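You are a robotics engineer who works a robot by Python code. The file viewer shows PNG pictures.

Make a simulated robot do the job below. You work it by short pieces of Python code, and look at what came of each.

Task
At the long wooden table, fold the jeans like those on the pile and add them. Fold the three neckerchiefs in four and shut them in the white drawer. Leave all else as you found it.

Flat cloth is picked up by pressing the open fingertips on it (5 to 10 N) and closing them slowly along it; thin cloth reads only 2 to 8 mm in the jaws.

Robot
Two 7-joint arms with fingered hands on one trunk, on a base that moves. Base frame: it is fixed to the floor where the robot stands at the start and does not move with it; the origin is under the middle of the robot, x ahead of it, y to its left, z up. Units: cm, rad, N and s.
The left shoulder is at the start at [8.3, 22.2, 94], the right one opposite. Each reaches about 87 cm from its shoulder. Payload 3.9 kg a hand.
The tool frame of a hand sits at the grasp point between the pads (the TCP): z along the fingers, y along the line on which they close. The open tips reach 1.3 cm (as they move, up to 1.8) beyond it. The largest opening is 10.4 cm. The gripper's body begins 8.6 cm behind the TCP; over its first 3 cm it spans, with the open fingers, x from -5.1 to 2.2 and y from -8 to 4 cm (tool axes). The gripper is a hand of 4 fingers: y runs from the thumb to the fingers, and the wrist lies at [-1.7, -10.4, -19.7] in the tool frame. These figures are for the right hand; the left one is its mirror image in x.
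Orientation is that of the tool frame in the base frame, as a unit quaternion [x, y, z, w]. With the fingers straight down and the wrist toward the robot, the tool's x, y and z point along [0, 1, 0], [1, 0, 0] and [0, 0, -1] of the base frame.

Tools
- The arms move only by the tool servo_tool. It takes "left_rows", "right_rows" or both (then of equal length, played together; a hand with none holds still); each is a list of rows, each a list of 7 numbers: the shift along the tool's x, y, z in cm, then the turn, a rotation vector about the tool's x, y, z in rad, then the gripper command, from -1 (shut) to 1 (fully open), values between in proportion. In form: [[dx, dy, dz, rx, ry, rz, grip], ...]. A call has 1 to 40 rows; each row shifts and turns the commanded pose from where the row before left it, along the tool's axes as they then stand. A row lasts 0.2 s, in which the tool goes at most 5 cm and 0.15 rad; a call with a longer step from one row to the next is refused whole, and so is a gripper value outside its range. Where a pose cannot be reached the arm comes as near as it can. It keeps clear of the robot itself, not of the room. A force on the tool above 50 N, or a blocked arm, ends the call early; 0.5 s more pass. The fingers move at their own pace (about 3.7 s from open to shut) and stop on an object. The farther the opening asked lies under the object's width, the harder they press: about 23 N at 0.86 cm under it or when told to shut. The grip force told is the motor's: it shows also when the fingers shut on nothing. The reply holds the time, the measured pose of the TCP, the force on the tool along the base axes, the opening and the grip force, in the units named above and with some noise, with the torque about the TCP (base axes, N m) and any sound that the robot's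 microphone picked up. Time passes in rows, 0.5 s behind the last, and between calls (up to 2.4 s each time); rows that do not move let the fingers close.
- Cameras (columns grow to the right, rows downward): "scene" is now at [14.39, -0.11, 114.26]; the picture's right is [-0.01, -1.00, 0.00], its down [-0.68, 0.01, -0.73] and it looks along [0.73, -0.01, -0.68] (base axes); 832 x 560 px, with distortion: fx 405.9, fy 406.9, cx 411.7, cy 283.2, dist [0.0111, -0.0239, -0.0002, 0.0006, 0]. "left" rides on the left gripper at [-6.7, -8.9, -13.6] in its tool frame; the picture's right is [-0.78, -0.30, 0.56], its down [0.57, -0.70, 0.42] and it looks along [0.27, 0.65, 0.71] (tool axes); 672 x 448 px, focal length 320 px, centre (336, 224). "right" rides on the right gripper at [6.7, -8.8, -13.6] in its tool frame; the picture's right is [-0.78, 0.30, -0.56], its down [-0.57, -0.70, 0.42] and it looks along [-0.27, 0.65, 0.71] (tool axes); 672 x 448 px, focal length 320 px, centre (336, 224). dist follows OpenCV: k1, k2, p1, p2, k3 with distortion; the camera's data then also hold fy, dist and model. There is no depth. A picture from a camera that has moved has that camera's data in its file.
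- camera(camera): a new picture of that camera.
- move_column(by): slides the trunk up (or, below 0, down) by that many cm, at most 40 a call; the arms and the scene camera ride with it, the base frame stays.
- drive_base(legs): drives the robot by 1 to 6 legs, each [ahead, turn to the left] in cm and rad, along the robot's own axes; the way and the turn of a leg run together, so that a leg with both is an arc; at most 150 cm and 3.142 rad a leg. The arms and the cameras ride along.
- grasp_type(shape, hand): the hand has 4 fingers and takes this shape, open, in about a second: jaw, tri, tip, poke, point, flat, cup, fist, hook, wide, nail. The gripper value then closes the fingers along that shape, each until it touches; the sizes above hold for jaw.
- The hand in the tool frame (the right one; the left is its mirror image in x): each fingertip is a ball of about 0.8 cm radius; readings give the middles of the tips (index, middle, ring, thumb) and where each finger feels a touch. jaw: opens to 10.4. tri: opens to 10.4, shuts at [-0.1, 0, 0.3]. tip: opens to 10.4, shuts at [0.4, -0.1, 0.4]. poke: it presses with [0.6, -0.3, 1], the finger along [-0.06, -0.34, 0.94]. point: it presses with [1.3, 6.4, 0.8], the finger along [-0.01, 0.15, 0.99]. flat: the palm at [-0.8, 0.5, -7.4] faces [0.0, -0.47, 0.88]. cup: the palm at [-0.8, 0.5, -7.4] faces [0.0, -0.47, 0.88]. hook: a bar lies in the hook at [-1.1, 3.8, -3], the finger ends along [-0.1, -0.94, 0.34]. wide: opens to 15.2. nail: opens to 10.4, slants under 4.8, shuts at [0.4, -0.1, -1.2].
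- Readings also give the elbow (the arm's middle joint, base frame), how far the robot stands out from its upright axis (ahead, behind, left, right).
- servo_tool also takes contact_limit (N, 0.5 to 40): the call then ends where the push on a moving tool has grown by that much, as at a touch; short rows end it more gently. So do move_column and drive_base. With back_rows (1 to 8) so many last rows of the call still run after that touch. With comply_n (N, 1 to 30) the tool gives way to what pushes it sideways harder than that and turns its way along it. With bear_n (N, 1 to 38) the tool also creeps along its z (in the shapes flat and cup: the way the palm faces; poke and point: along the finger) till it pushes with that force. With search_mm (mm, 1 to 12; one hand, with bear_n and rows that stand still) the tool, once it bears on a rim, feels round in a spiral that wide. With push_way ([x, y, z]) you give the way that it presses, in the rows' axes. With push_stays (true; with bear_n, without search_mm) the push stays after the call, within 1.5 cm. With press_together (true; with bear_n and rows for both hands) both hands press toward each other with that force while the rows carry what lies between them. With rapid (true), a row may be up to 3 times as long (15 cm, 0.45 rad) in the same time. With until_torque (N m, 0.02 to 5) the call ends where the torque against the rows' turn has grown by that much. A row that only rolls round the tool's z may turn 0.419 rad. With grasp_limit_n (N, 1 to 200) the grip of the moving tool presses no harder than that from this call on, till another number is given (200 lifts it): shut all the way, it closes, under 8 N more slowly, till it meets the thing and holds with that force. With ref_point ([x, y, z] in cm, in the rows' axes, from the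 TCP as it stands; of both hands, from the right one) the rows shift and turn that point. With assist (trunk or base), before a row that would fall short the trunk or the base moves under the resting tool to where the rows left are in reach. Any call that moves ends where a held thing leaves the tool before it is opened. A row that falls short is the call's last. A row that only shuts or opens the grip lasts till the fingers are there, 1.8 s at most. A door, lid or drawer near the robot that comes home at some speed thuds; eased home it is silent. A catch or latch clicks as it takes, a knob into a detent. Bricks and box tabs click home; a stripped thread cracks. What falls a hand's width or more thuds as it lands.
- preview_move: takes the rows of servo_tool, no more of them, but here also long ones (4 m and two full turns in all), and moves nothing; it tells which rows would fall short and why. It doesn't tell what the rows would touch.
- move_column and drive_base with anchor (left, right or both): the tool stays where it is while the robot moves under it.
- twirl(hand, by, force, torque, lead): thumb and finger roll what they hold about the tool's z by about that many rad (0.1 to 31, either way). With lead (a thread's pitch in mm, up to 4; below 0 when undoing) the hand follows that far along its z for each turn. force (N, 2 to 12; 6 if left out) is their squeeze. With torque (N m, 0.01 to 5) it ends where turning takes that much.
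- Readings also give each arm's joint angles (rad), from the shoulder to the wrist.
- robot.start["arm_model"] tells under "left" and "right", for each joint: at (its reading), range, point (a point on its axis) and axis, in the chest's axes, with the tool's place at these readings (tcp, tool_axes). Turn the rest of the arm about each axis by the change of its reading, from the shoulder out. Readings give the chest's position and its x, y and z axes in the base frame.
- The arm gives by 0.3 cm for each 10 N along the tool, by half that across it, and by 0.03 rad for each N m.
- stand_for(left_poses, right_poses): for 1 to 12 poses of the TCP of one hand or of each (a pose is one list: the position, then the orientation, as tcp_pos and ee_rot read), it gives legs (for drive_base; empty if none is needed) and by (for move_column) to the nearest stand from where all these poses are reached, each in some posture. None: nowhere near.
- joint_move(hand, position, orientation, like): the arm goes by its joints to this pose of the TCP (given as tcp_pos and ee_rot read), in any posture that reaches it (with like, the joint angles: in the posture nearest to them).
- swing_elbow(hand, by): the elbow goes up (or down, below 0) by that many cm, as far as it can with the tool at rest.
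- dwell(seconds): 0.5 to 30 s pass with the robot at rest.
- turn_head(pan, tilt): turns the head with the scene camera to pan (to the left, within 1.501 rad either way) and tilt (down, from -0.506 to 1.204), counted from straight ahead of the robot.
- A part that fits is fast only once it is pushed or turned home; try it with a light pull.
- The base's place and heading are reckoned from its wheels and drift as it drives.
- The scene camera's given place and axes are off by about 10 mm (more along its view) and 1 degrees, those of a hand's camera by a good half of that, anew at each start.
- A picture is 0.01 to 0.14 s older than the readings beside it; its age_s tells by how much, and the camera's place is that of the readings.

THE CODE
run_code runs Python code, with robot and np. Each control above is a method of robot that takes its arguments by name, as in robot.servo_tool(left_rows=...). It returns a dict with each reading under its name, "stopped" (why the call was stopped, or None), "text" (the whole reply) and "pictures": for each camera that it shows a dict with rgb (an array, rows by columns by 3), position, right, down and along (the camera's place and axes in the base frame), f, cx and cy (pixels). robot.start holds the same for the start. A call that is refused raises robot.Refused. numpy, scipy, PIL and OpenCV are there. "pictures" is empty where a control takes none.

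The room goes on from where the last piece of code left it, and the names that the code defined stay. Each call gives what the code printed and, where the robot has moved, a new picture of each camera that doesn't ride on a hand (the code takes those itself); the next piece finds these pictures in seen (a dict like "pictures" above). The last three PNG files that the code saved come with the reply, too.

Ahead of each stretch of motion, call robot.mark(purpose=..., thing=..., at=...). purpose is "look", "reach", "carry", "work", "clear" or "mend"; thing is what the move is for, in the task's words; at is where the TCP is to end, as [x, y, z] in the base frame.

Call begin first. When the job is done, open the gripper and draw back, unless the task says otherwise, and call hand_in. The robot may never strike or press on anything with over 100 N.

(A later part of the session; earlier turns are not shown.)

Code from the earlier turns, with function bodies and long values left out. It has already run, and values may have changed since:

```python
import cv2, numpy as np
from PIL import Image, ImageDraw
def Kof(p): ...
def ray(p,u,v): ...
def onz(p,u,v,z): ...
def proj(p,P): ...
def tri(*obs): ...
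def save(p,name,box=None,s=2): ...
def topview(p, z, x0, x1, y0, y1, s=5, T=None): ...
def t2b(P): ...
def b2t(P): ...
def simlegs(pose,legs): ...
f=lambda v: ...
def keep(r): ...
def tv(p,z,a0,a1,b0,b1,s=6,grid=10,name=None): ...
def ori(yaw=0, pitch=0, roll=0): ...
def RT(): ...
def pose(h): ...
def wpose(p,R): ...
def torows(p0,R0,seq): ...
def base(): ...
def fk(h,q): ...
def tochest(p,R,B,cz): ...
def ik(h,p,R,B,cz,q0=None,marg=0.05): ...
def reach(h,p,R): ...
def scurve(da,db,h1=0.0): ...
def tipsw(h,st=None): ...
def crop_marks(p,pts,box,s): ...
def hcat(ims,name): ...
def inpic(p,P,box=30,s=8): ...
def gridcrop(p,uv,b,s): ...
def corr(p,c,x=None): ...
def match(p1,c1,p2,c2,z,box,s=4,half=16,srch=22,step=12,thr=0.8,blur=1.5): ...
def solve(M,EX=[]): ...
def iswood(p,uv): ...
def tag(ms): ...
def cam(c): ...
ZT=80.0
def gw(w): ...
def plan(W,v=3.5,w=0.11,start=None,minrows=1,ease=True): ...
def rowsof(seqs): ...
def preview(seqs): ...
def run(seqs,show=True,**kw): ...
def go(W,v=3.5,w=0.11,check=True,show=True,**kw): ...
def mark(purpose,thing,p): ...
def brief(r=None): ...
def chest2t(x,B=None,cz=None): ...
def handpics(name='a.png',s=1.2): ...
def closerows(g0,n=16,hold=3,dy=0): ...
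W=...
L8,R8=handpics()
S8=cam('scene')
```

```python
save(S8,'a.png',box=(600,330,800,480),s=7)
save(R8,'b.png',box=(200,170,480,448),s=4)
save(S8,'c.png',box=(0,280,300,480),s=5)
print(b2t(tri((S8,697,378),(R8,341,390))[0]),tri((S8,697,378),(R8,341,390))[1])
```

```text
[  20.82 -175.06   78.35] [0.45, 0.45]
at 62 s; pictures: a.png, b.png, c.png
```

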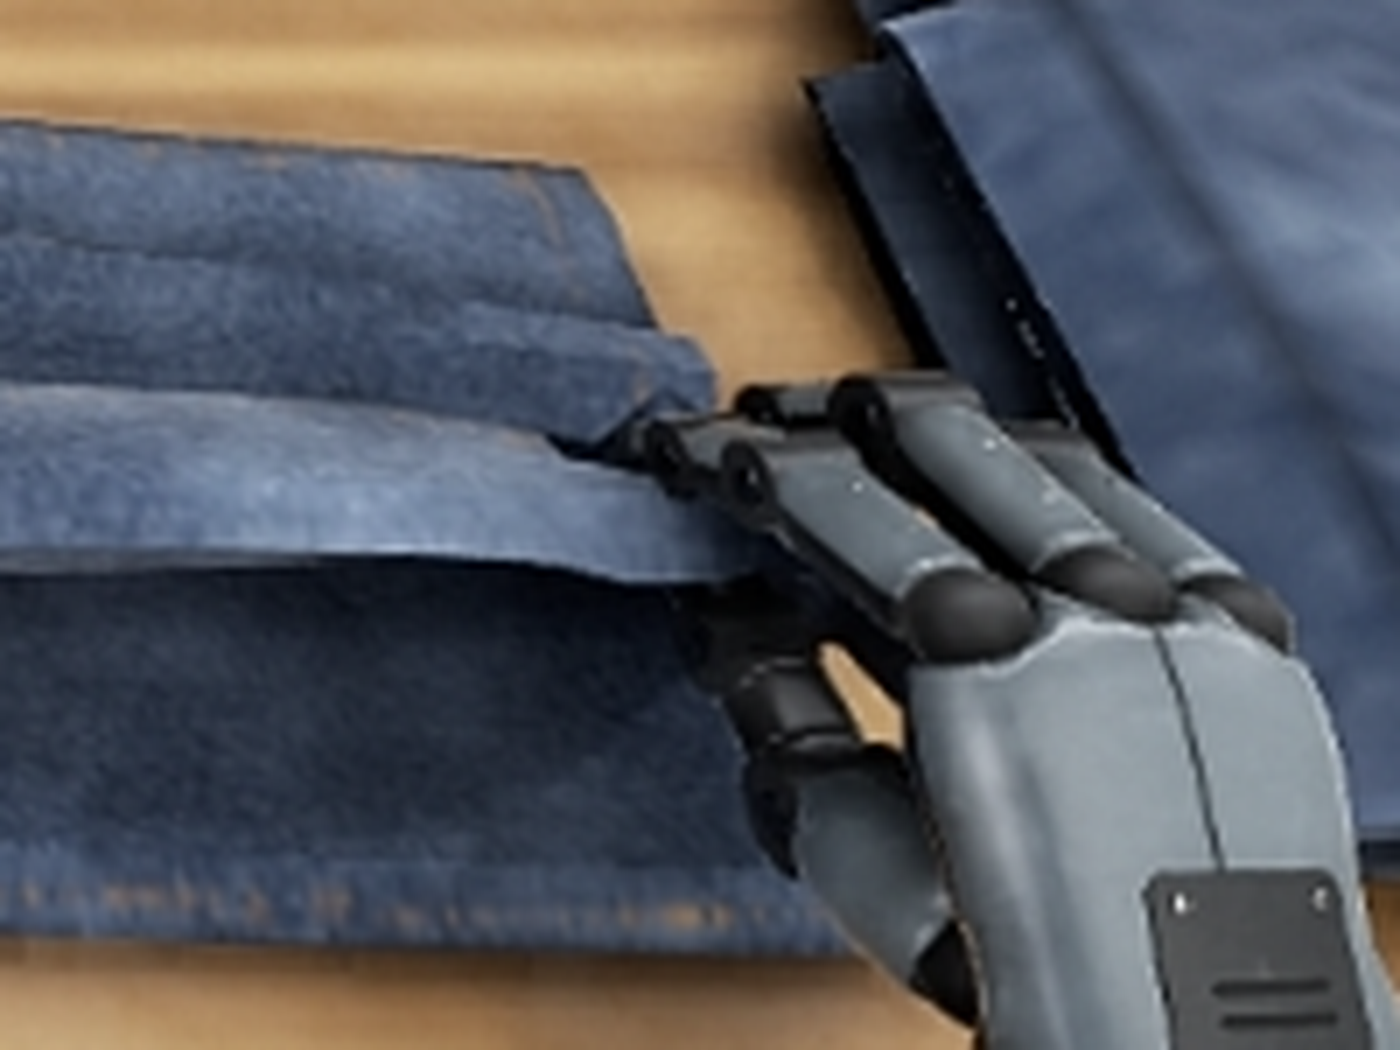

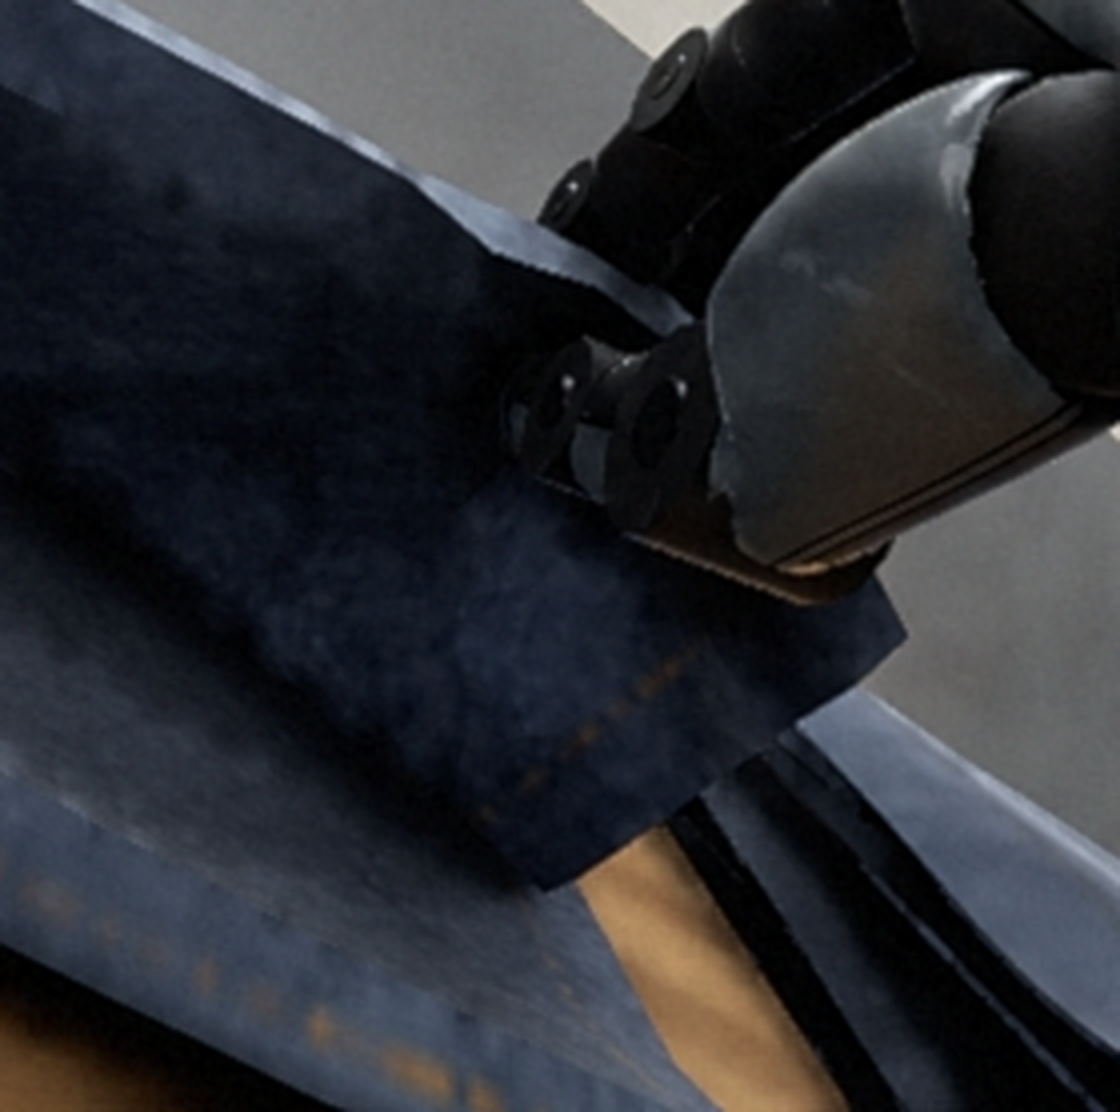

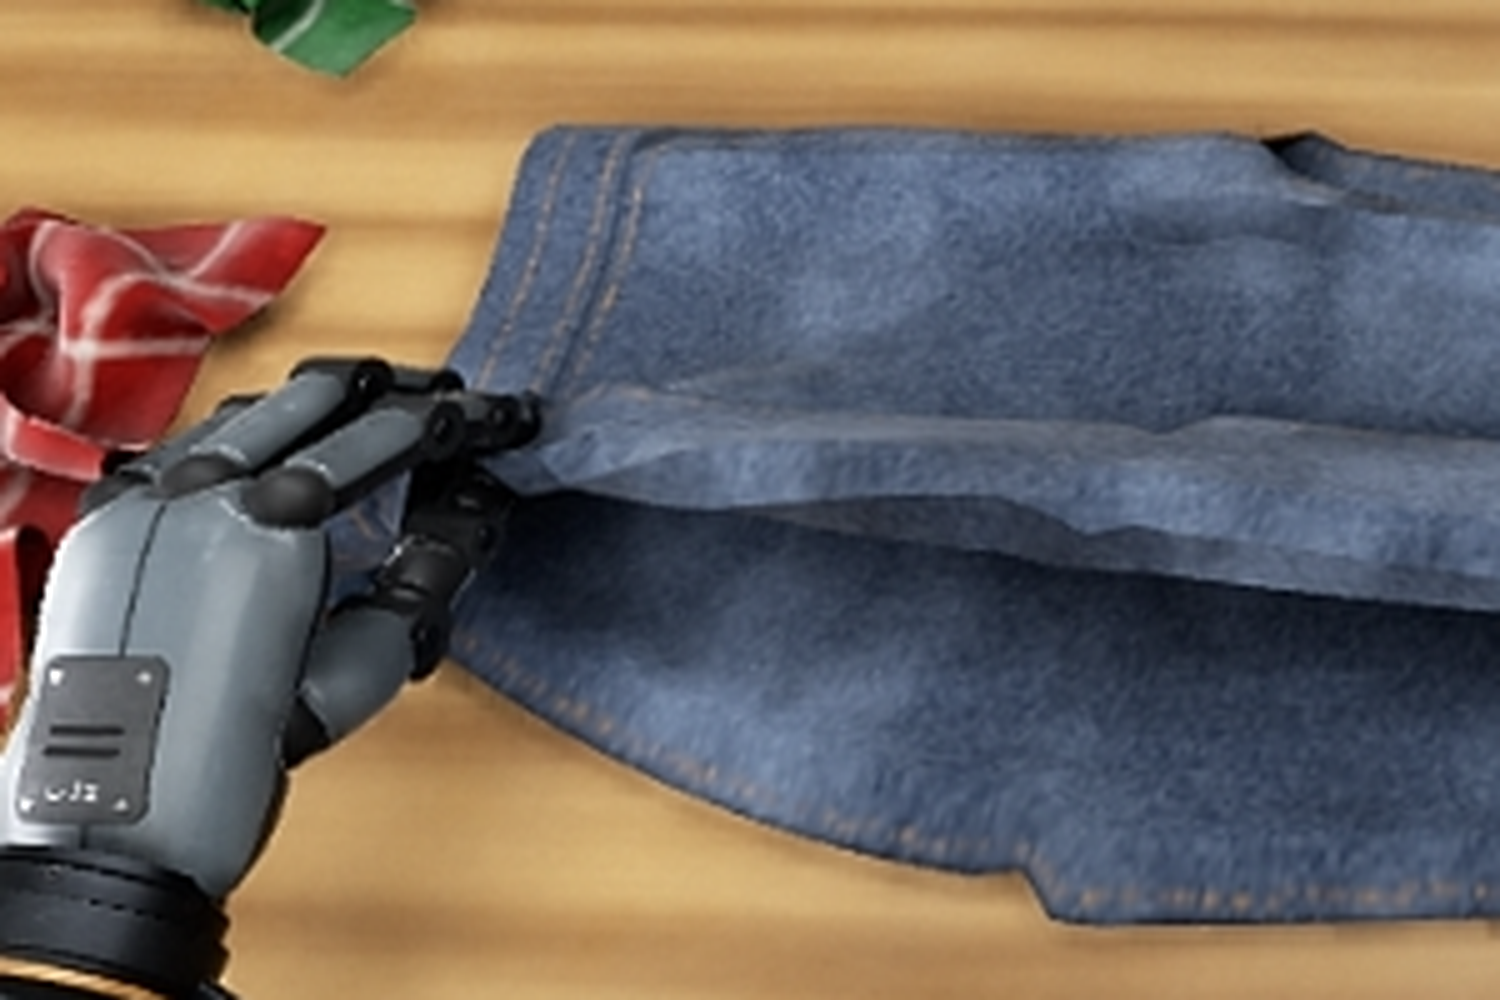

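```python
mark('work','jeans',[16.5,-166,86.5])
W={'left':[([20,-78.3,91],ori(0,50)),([23,-78.4,94],ori(0,45)),([21,-78.3,90.5],ori(0,55)),([18.5,-78.2,86.5],ori(0,62))],
   'right':[([17,-166.2,92.5],ori(0,50)),([25,-166.1,94],ori(0,45)),([21.5,-166,90.5],ori(0,55)),([16,-165.9,86.5],ori(0,62))]}
r=go(W,v=2.0)
L8,R8=handpics(); S8=cam('scene'); tv(S8,ZT+2,-5,60,-200,-40,10,name='b.png')
```

```text
t 65.7 stopped None base [ -25.22 -124.98    0.02] cz 121.32
  left [ 18.52 -78.09  86.46] F [ 0.2 -2.9 -0.9] w 0.25 gf 22.8 elb [-33. -90.  99.] q [-0.59  0.5   0.09  1.73  0.18  0.57  0.35]
  right [  15.93 -165.92   86.53] F [ 0.3  3.4 -0.9] w 0.7 gf 23.8 elb [ -36. -157.  100.] q [-0.74  0.38  0.04  1.91  0.19  0.55  0.21]
  > left joints allow a turn about the tool's z of: [4.014, -0.873]
  > right joints allow a turn about the tool's z of: [0.698, -4.014]
at 66 s; pictures: scene, a.png, b.png
```

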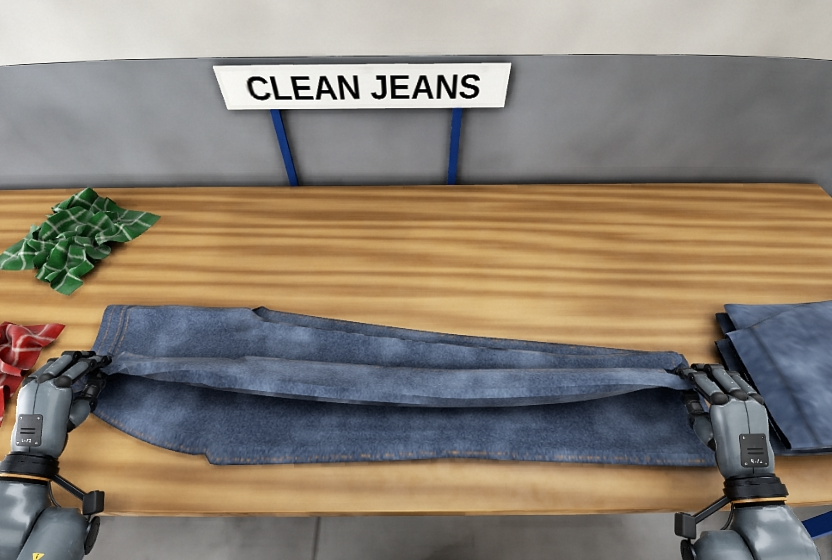

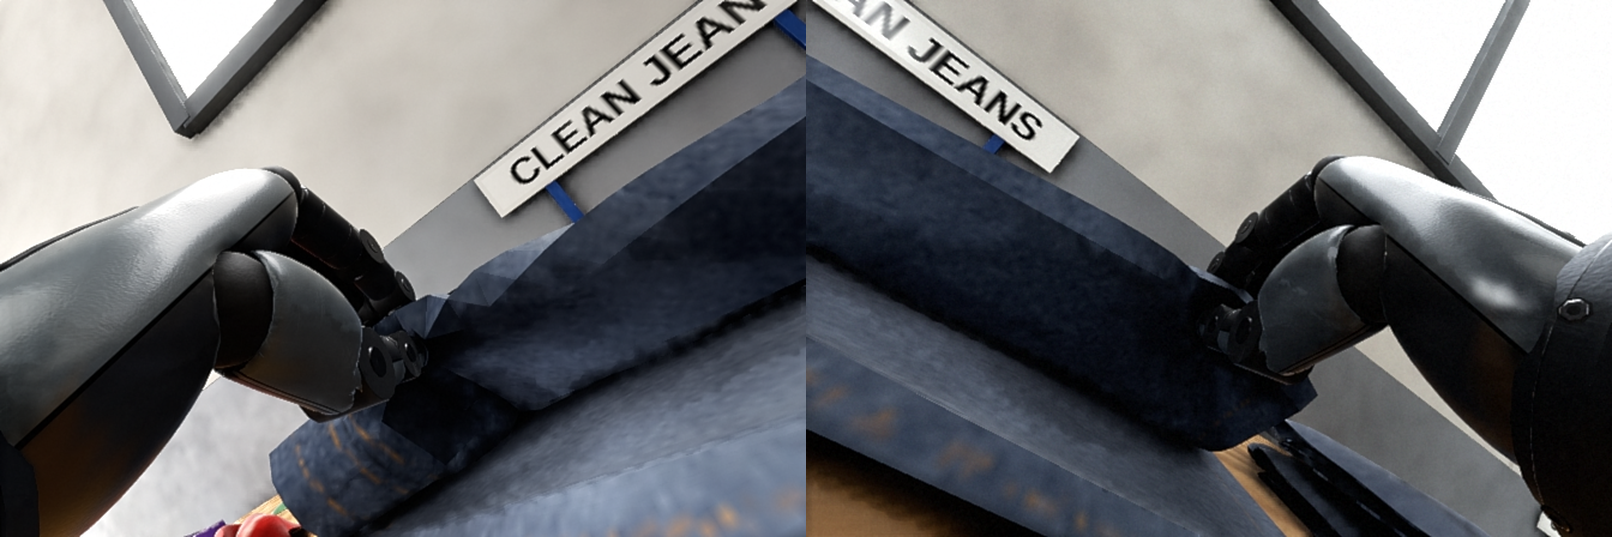

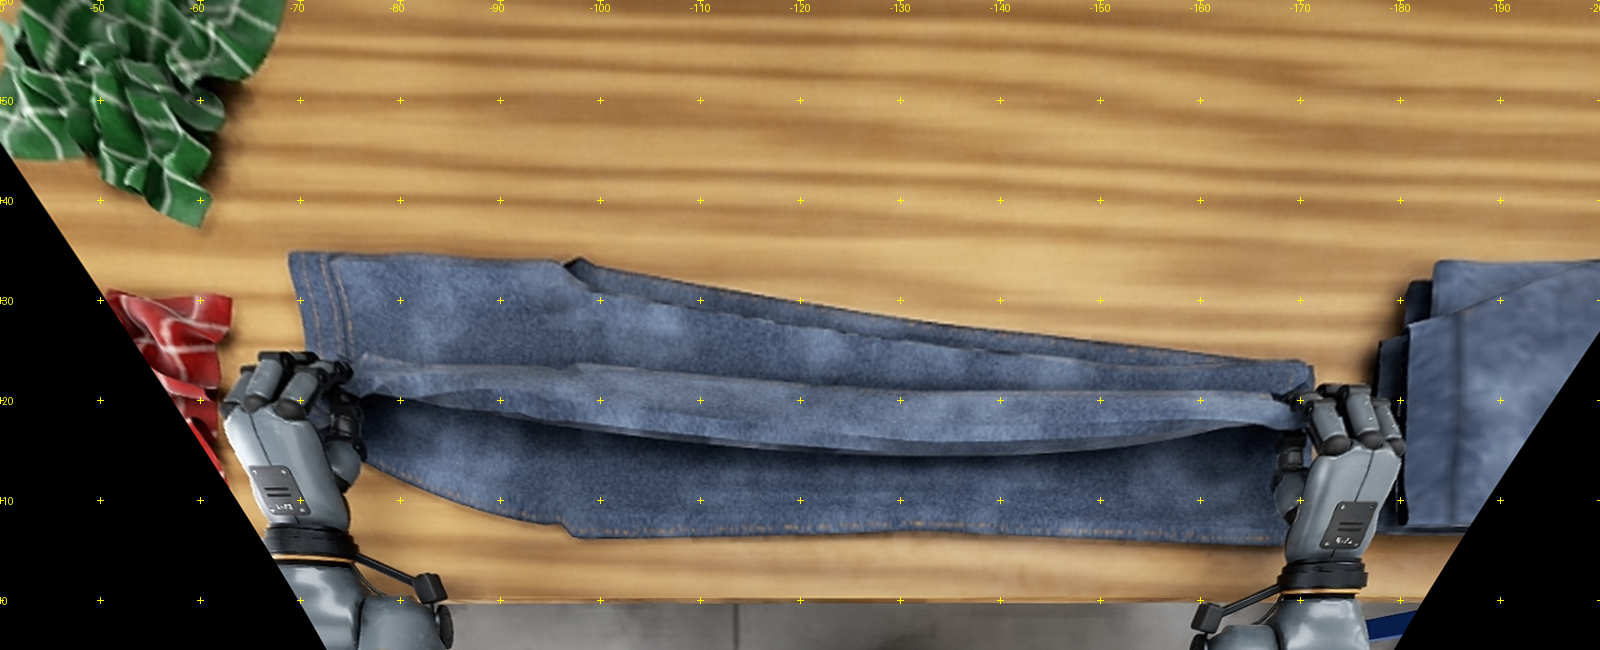

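```python
mark('clear','jeans',[0,-166,92])
def rel(h,dp): return pose(h)[0]+np.array(dp,float)
W={h:[(rel(h,[-1.5,0,-0.3]),None,-0.9),(rel(h,[-1.8,0,0.6]),None,gw(3)),(rel(h,[-3.5,0,1.6]),None,gw(5.5)),(rel(h,[-9,0,2.2]),None,gw(6)),(rel(h,[-13,0,5]),ori(0,52),gw(6))] for h in('left','right')}
r=go(W,v=[1,1,1,1.6,2.5])
L8,R8=handpics(); S8=cam('scene'); tv(S8,ZT+2,-5,60,-200,-40,10,name='b.png')
```

```text
t 70.0 stopped None base [ -25.22 -124.98    0.02] cz 121.33
  left [  5.58 -78.11  91.53] F [ 0.1 -0.8 -0.3] w 5.85 gf 0.0 elb [-44. -92. 110.] q [-1.09  0.53  0.24  2.1   0.15  0.53  0.49]
  right [   2.99 -166.07   91.5 ] F [-0.2  0.4 -0.2] w 5.95 gf 0.1 elb [ -45. -149.  108.] q [-1.16  0.18  0.24  2.15 -0.34  0.61  0.76]
  > left joints allow a turn about the tool's z of: [4.189, -0.873]
  > right joints allow a turn about the tool's z of: [0.349, -3.491]
at 70 s; pictures: scene, a.png, b.png
```

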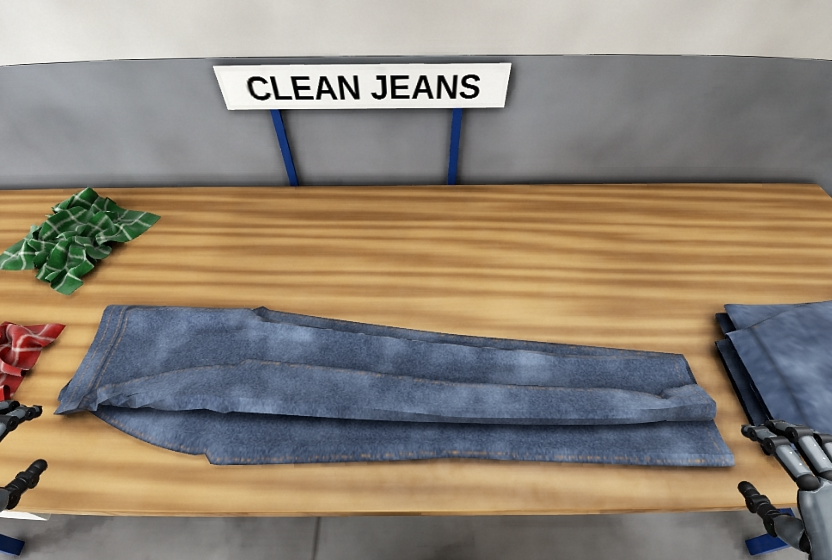

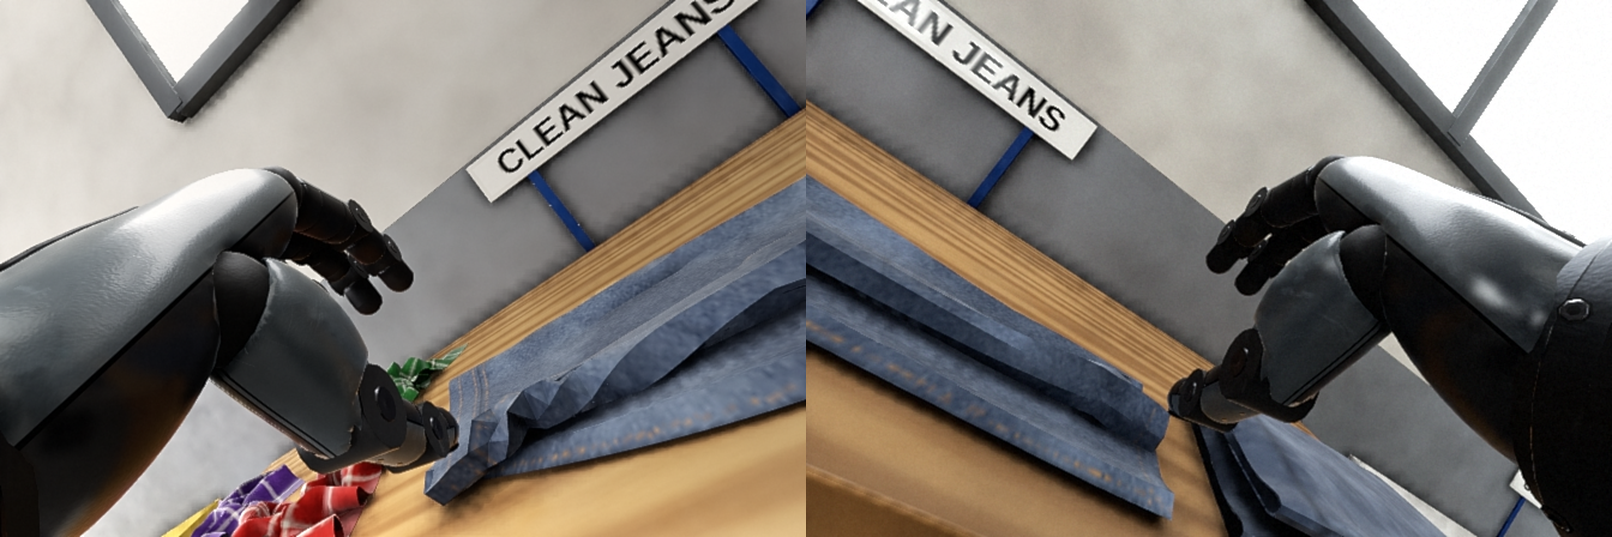

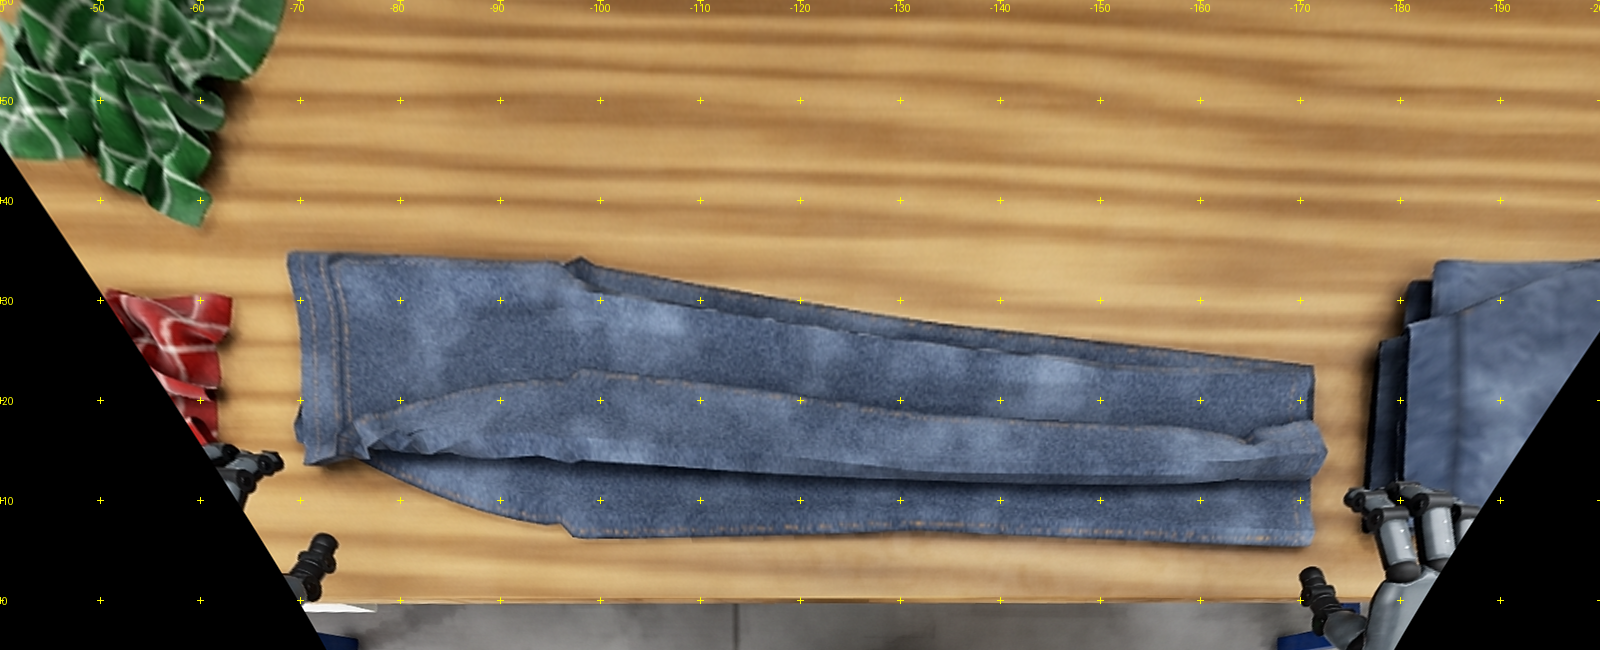

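```python
save(R8,'a.png',box=(0,140,340,448),s=4); save(L8,'b.png',box=(330,140,672,448),s=4)
hcat([Image.fromarray(S8['rgb']).crop((40,290,300,480)).resize((1040,760),Image.LANCZOS),Image.fromarray(S8['rgb']).crop((620,330,760,480)).resize((700,750),Image.LANCZOS)],'c.png')
```

```text
at 70 s; pictures: a.png, b.png, c.png
```

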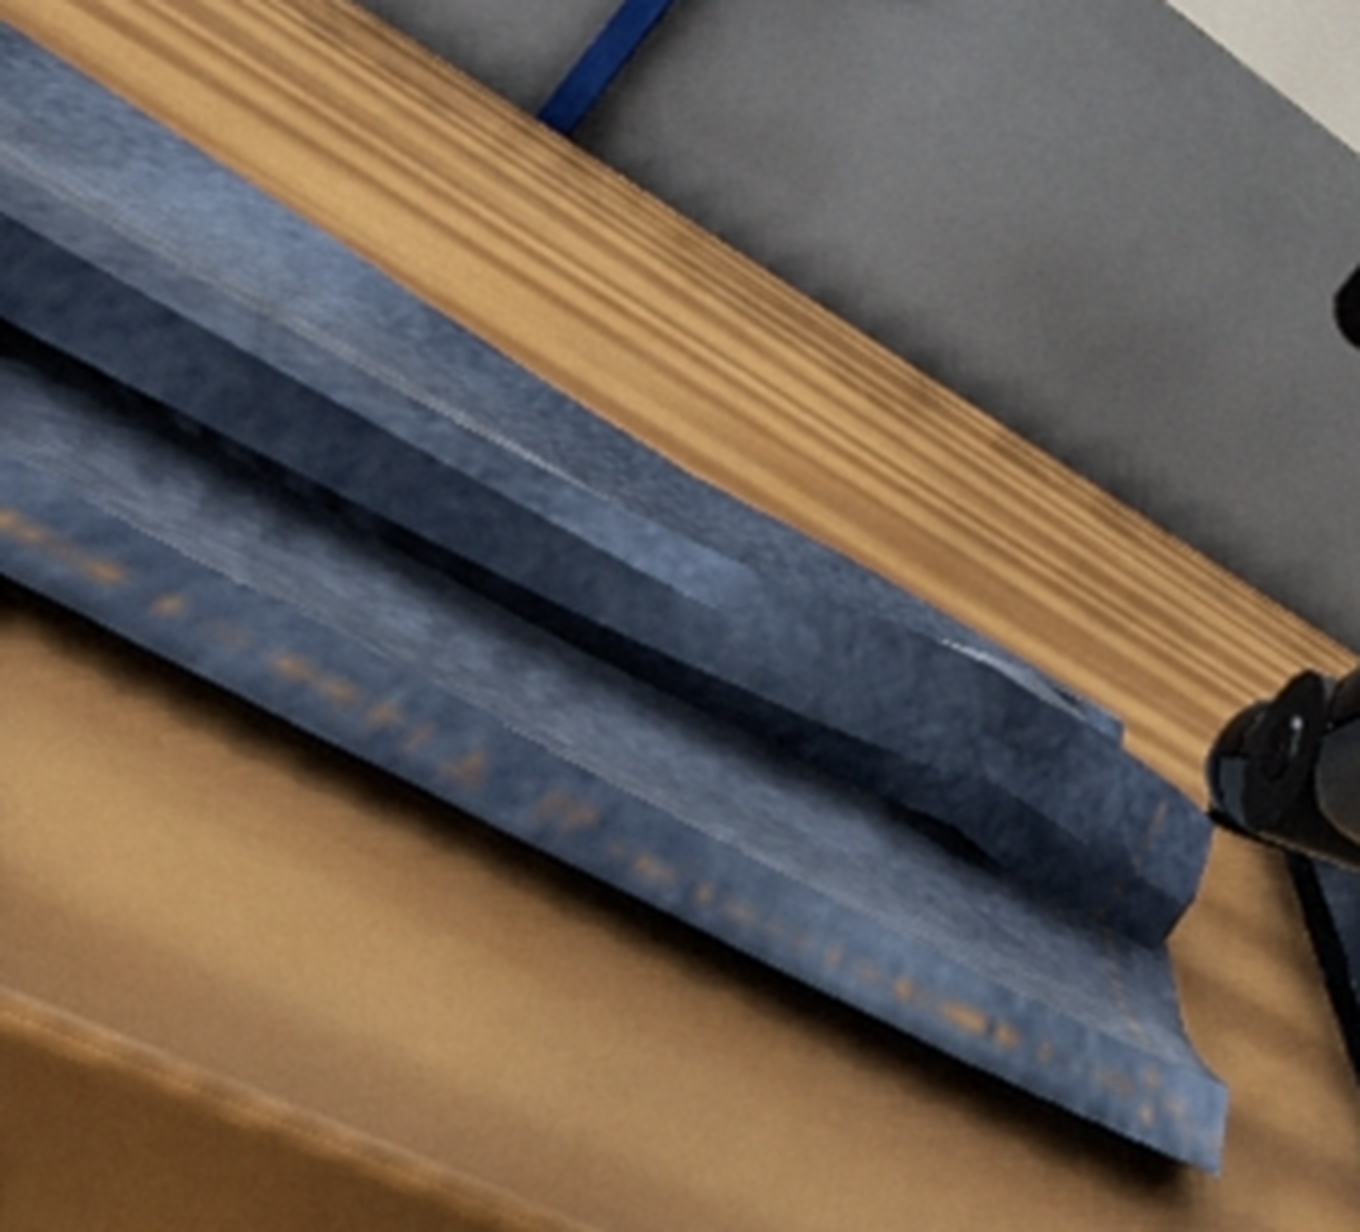

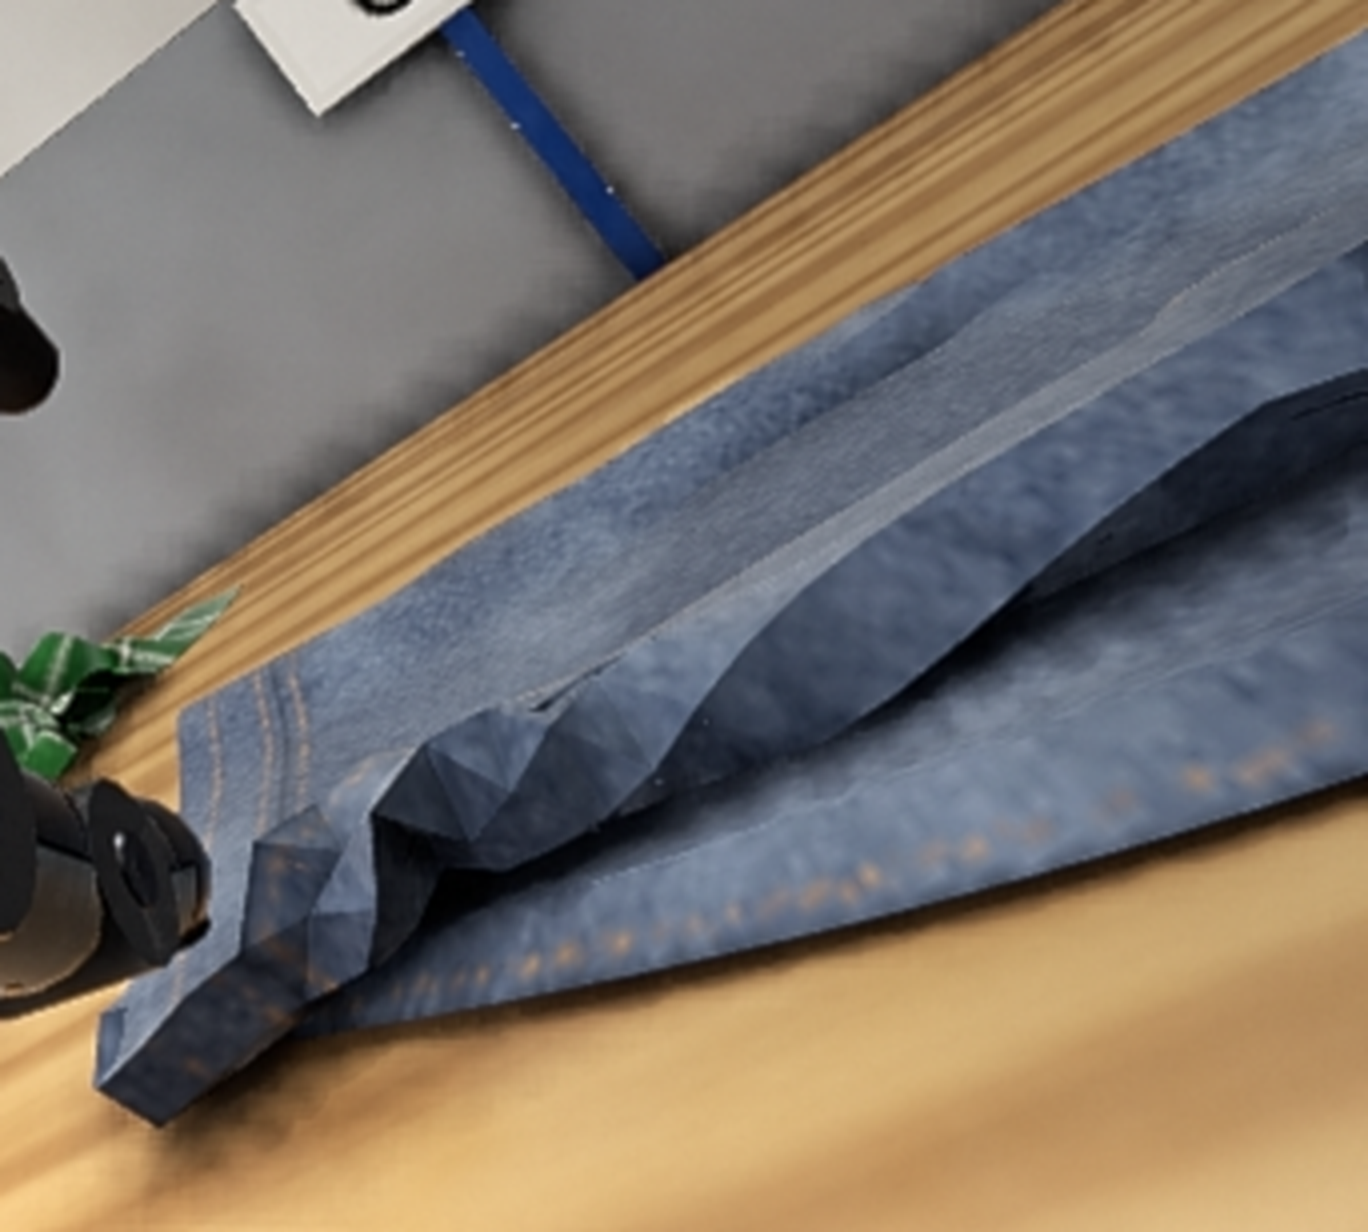

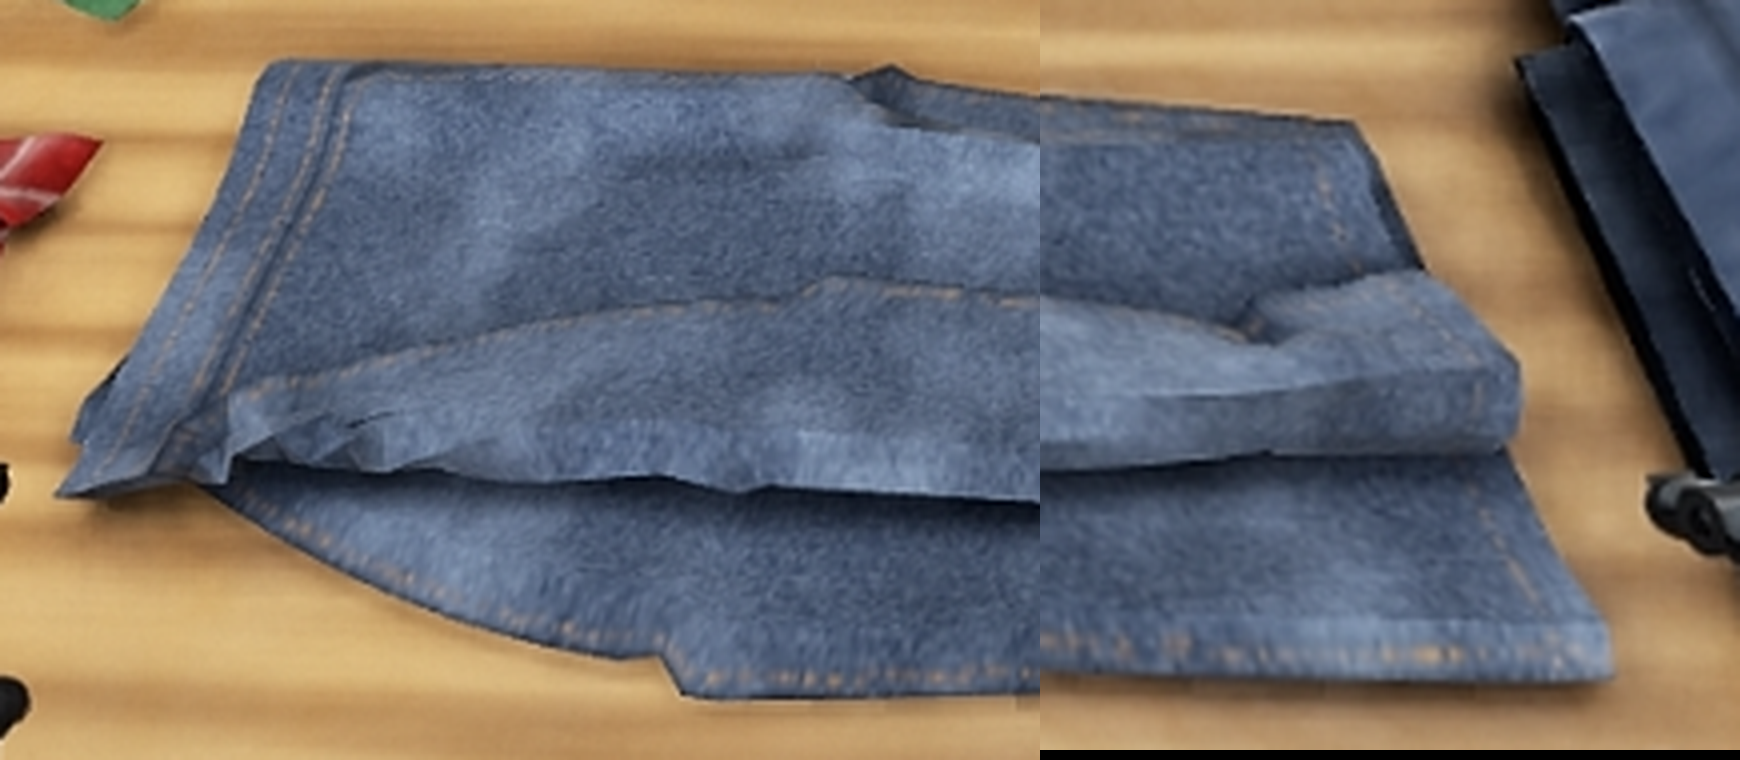

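```python
def T3(*o):
    X,e=tri(*o); return b2t(X),e
print('bottom hem outer corner',T3((S8,620+(1612-1040)/5,330+676/5),(R8,1218/4,140+1172/4)))
print('hem fold top',T3((S8,620+(1518-1040)/5,330+362/5),(R8,1210/4,140+815/4)))
print('hem flap corner',T3((S8,620+(1422-1040)/5,330+268/5),(R8,1122/4,140+722/4)))
print('waist fold corner',T3((S8,40+265/4,290+65/4),(L8,330+180/4,140+712/4)))
print('waist top corner',T3((S8,40+55/4,290+495/4),(L8,330+160/4,140+1125/4)))
print('notch',T3((S8,40+825/4,290+280/4),(L8,330+1175/4,140+295/4)))
# dense heights from the two head-camera stands is not possible (cloth moved); use mottling matches hand vs head
for z in (81,82,83):
    m=match(R8,'right',S8,'scene',z,(3,35,-175,-130),s=6,half=14,srch=14,step=8,thr=0.7)+match(L8,'left',S8,'scene',z,(3,38,-115,-65),s=6,half=14,srch=14,step=8,thr=0.7)
    for q in m[:0]: pass
    pts=[b2t(tri((corr(q[0],q[1]),*q[2]),(corr(q[3],q[4]),*q[5]))[0]) for q in m]
    print(z,np.round(pts,1).tolist()[:30])
```

```text
bottom hem outer corner (array([   5.8 , -171.65,   80.86]), [0.12, 0.12])
hem fold top (array([  14.15, -171.35,   83.41]), [0.23, 0.23])
hem flap corner (array([  17.14, -169.42,   83.51]), [0.51, 0.51])
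waist fold corner (array([ 33.89, -69.36,  82.79]), [0.08, 0.08])
waist top corner (array([ 13.8 , -70.43,  81.15]), [0.55, 0.55])
notch (array([ 23.44, -97.55,  81.37]), [0.22, 0.22])
81 [[30.1, -140.7, 80.6], [26.7, -146.1, 81.6], [26.7, -147.4, 81.6], [25.8, -147.2, 81.4], [27.6, -148.3, 80.0], [24.3, -161.9, 81.7], [24.7, -146.6, 80.9], [24.4, -149.7, 81.2], [24.4, -151.2, 81.3], [25.0, -160.8, 80.2], [22.9, -147.4, 81.5], [24.0, -149.2, 80.7], [23.2, -151.2, 81.3], [23.3, -152.5, 81.2], [23.6, -159.5, 80.2], [23.6, -160.9, 80.3], [23.7, -167.6, 81.0], [17.2, -155.3, 82.0], [17.5, -156.3, 81.8], [17.5, -157.4, 81.7], [17.4, -158.7, 81.7], [16.3, -157.4, 81.7], [17.0, -162.3, 80.7], [17.2, -163.5, 80.6], [13.3, -168.6, 81.9], [29.7, -78.1, 81.6], [29.7, -79.3, 81.6], [29.9, -80.6, 81.5], [30.3, -81.9, 81.4], [29.1, -75.4, 81.4]]
82 [[27.5, -142.9, 81.3], [17.5, -156.2, 82.1], [17.8, -157.2, 81.7], [17.8, -158.6, 81.7], [16.1, -155.0, 82.2], [16.6, -157.3, 81.7], [16.5, -158.7, 81.8], [12.6, -157.4, 82.6], [17.0, -162.6, 80.7], [13.2, -169.5, 82.0], [31.7, -81.8, 82.3], [32.6, -85.8, 82.0], [32.4, -87.1, 82.1], [32.1, -88.3, 82.3], [31.9, -89.5, 82.4], [31.9, -90.8, 82.4], [30.8, -74.0, 82.3], [30.8, -75.3, 82.2], [30.2, -78.3, 82.2], [31.5, -83.1, 82.0], [31.7, -85.8, 82.0], [31.5, -88.4, 82.0], [30.9, -77.7, 81.9], [31.0, -83.1, 81.8], [30.5, -87.0, 82.0], [30.4, -88.3, 82.1], [30.2, -89.5, 82.3], [30.2, -90.7, 82.3], [31.1, -92.6, 81.8], [31.1, -93.9, 81.8]]
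83 [[22.7, -169.2, 83.3], [21.9, -145.5, 83.1], [20.0, -146.2, 82.8], [19.0, -146.0, 82.6], [19.0, -149.9, 83.5], [19.9, -166.7, 82.9], [33.1, -70.7, 82.7], [32.9, -81.4, 82.5], [30.9, -77.6, 82.4], [30.9, -79.0, 82.4], [31.3, -81.6, 82.4], [30.6, -77.3, 82.2], [30.5, -78.8, 82.2], [25.6, -82.9, 83.5], [23.9, -82.9, 83.5], [24.2, -85.5, 83.4], [23.4, -89.7, 82.6], [18.2, -76.9, 83.6], [22.8, -84.3, 82.0], [22.7, -85.8, 82.1], [16.9, -84.3, 83.2], [16.8, -85.6, 83.3], [18.7, -90.5, 81.7], [18.1, -91.6, 82.1], [17.2, -90.4, 81.8]]
at 70 s; pictures: none, as the robot has not moved
```

```python
def tcp_for(tip,R,off): return np.array(tip,float)-R.apply(off)
Rs=ori(0,-22); OFF=np.array([0,5.92,0.35])
tl=[24.8,-103,83.8]; tr_=[19.3,-152,83.8]
mark('mend','jeans',tcp_for(tr_,Rs,OFF))
W={'left':[([14,-90,94],ori(0,15),1),(tcp_for(np.add(tl,[0,0,3]),Rs,OFF),Rs,1),(tcp_for(tl,Rs,OFF),)],
   'right':[([10,-159,94],ori(0,15),1),(tcp_for(np.add(tr_,[0,0,3]),Rs,OFF),Rs,1),(tcp_for(tr_,Rs,OFF),)]}
W2={h:W[h]+[(W[h][-1][0]+[0,0,-2],),(W[h][-1][0]+[-19,0,-2],)] for h in W}
print(preview(plan(W2)))
r=go(W)
print(b2t(tipsw('left')),b2t(tipsw('right')))
L8,R8=handpics()
```

```text
left hand would fall short: row 18, 23, 24, 25 (row 18: joint 1, 2 at its end (1 is at the shoulder); short by 3.1 cm and 0.0 rad; another posture of the arm reaches the last pose; with assist the robot looks for a place from which the rows are in reach)
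right hand would fall short: row 24, 25 (row 24: joint 4, 7 at its end (1 is at the shoulder); short by 2.0 cm and 0.0 rad; the last pose is in reach with the trunk moved by 5.0 cm; with assist the robot looks for a place from which the rows are in reach)
NOT MOVED: left hand would fall short: row 16 (row 16: joint 1, 2 at its end (1 is at the shoulder); short by 1.1 cm and 0.0 rad; another posture of the arm reaches the last pose; with assist the robot looks for a place from which the rows are in reach)
[[  8.13 -79.1   94.18]
 [  8.18 -77.03  94.24]
 [  7.87 -74.88  94.45]
 [  3.5  -78.09  88.34]] [[   5.7  -165.14   94.25]
 [   5.6  -167.22   94.29]
 [   5.24 -169.42   94.43]
 [   0.87 -166.     88.2 ]]
at 70 s; pictures: scene, a.png
```

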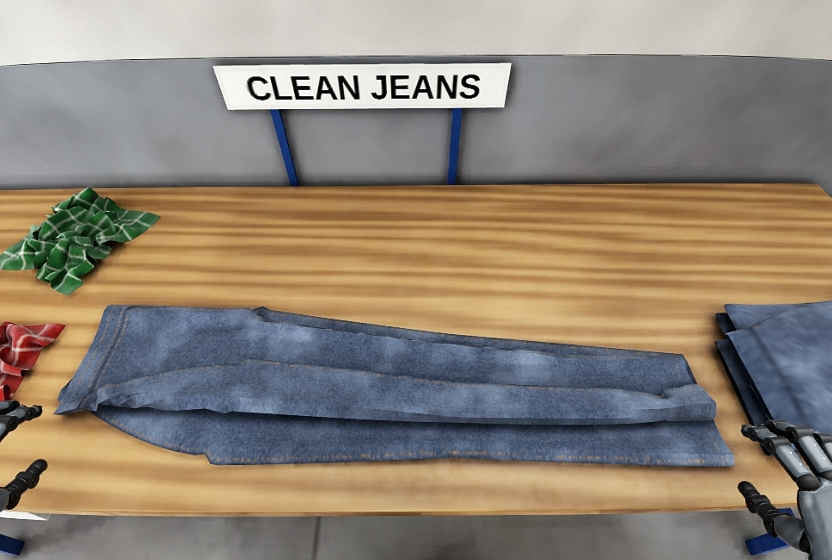

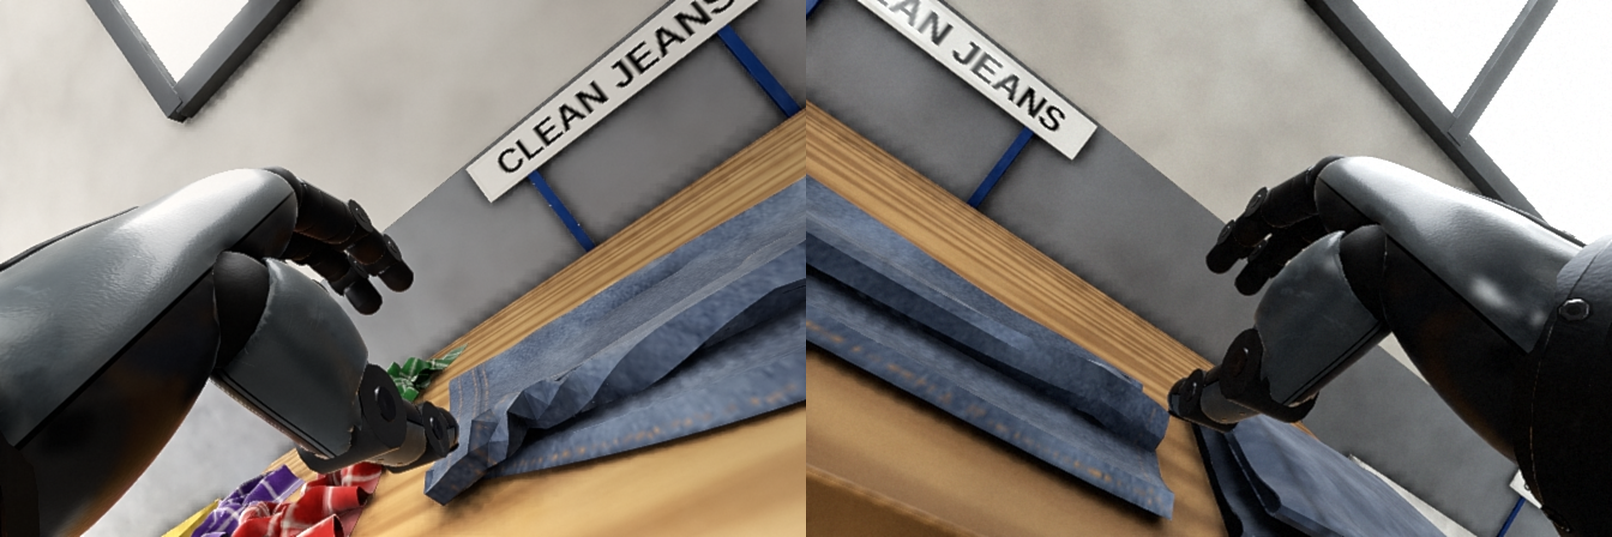

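```python
mark('mend','jeans',tcp_for(tr_,Rs,OFF))
r=keep(robot.drive_base(legs=[[-17,0]])); brief()
S9=cam('scene'); tv(S9,ZT+2,-5,60,-200,-40,10,name='b.png')
W={'left':[([8,-90,93],ori(0,15),1),(tcp_for(np.add(tl,[0,0,3]),Rs,OFF),Rs,1),(tcp_for(tl,Rs,OFF),)],
   'right':[([4,-159,93],ori(0,15),1),(tcp_for(np.add(tr_,[0,0,3]),Rs,OFF),Rs,1),(tcp_for(tr_,Rs,OFF),)]}
W2={h:W[h]+[(W[h][-1][0]+[0,0,-2],),(W[h][-1][0]+[-19,0,-2],)] for h in W}
t=preview(plan(W2)); print(t)
if 'short' not in t:
    r=go(W)
    print(b2t(tipsw('left')),b2t(tipsw('right')))
    L8,R8=handpics()
```

```text
t 72.1 stopped None base [ -42.11 -125.35    0.02] cz 121.33
  left [-11.16 -78.15  91.47] F [ 0.3 -0.3 -0.1] w 5.85 gf 0.1 elb [-61. -92. 110.] q [-1.1   0.54  0.24  2.1   0.15  0.52  0.49]
  right [ -13.54 -166.11   91.47] F [ 0.5  0.4 -0.1] w 5.95 gf 0.0 elb [ -62. -149.  108.] q [-1.16  0.18  0.24  2.15 -0.34  0.62  0.76]
every row is in reach
t 75.8 stopped None base [ -42.11 -125.35    0.02] cz 121.36
  left [  19.42 -102.95   86.3 ] F [-0.1  0.2  0.5] w 9.6 gf 0.0 elb [-15. -87. 107.] q [ 0.71  0.74 -0.72  1.53  0.84 -1.44  0.68]
  right [  13.91 -151.9    86.38] F [0.1 0.3 0.1] w 10.35 gf 0.0 elb [ -19. -170.  111.] q [ 0.57  1.09 -0.76  1.83  0.99 -1.32  0.77]
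  > left joints allow a turn about the tool's z of: [1.396, -1.745]
  > right joints allow a turn about the tool's z of: [2.443, -1.92]
[[  24.77 -104.12   83.78]
 [  24.75 -101.87   83.72]
 [  24.97  -99.46   84.08]
 [  13.88 -102.89   88.49]] [[  19.3  -150.69   83.91]
 [  19.33 -152.96   83.75]
 [  19.49 -155.44   84.14]
 [   8.31 -151.8    88.53]]
at 76 s; pictures: scene, b.png, a.png
```

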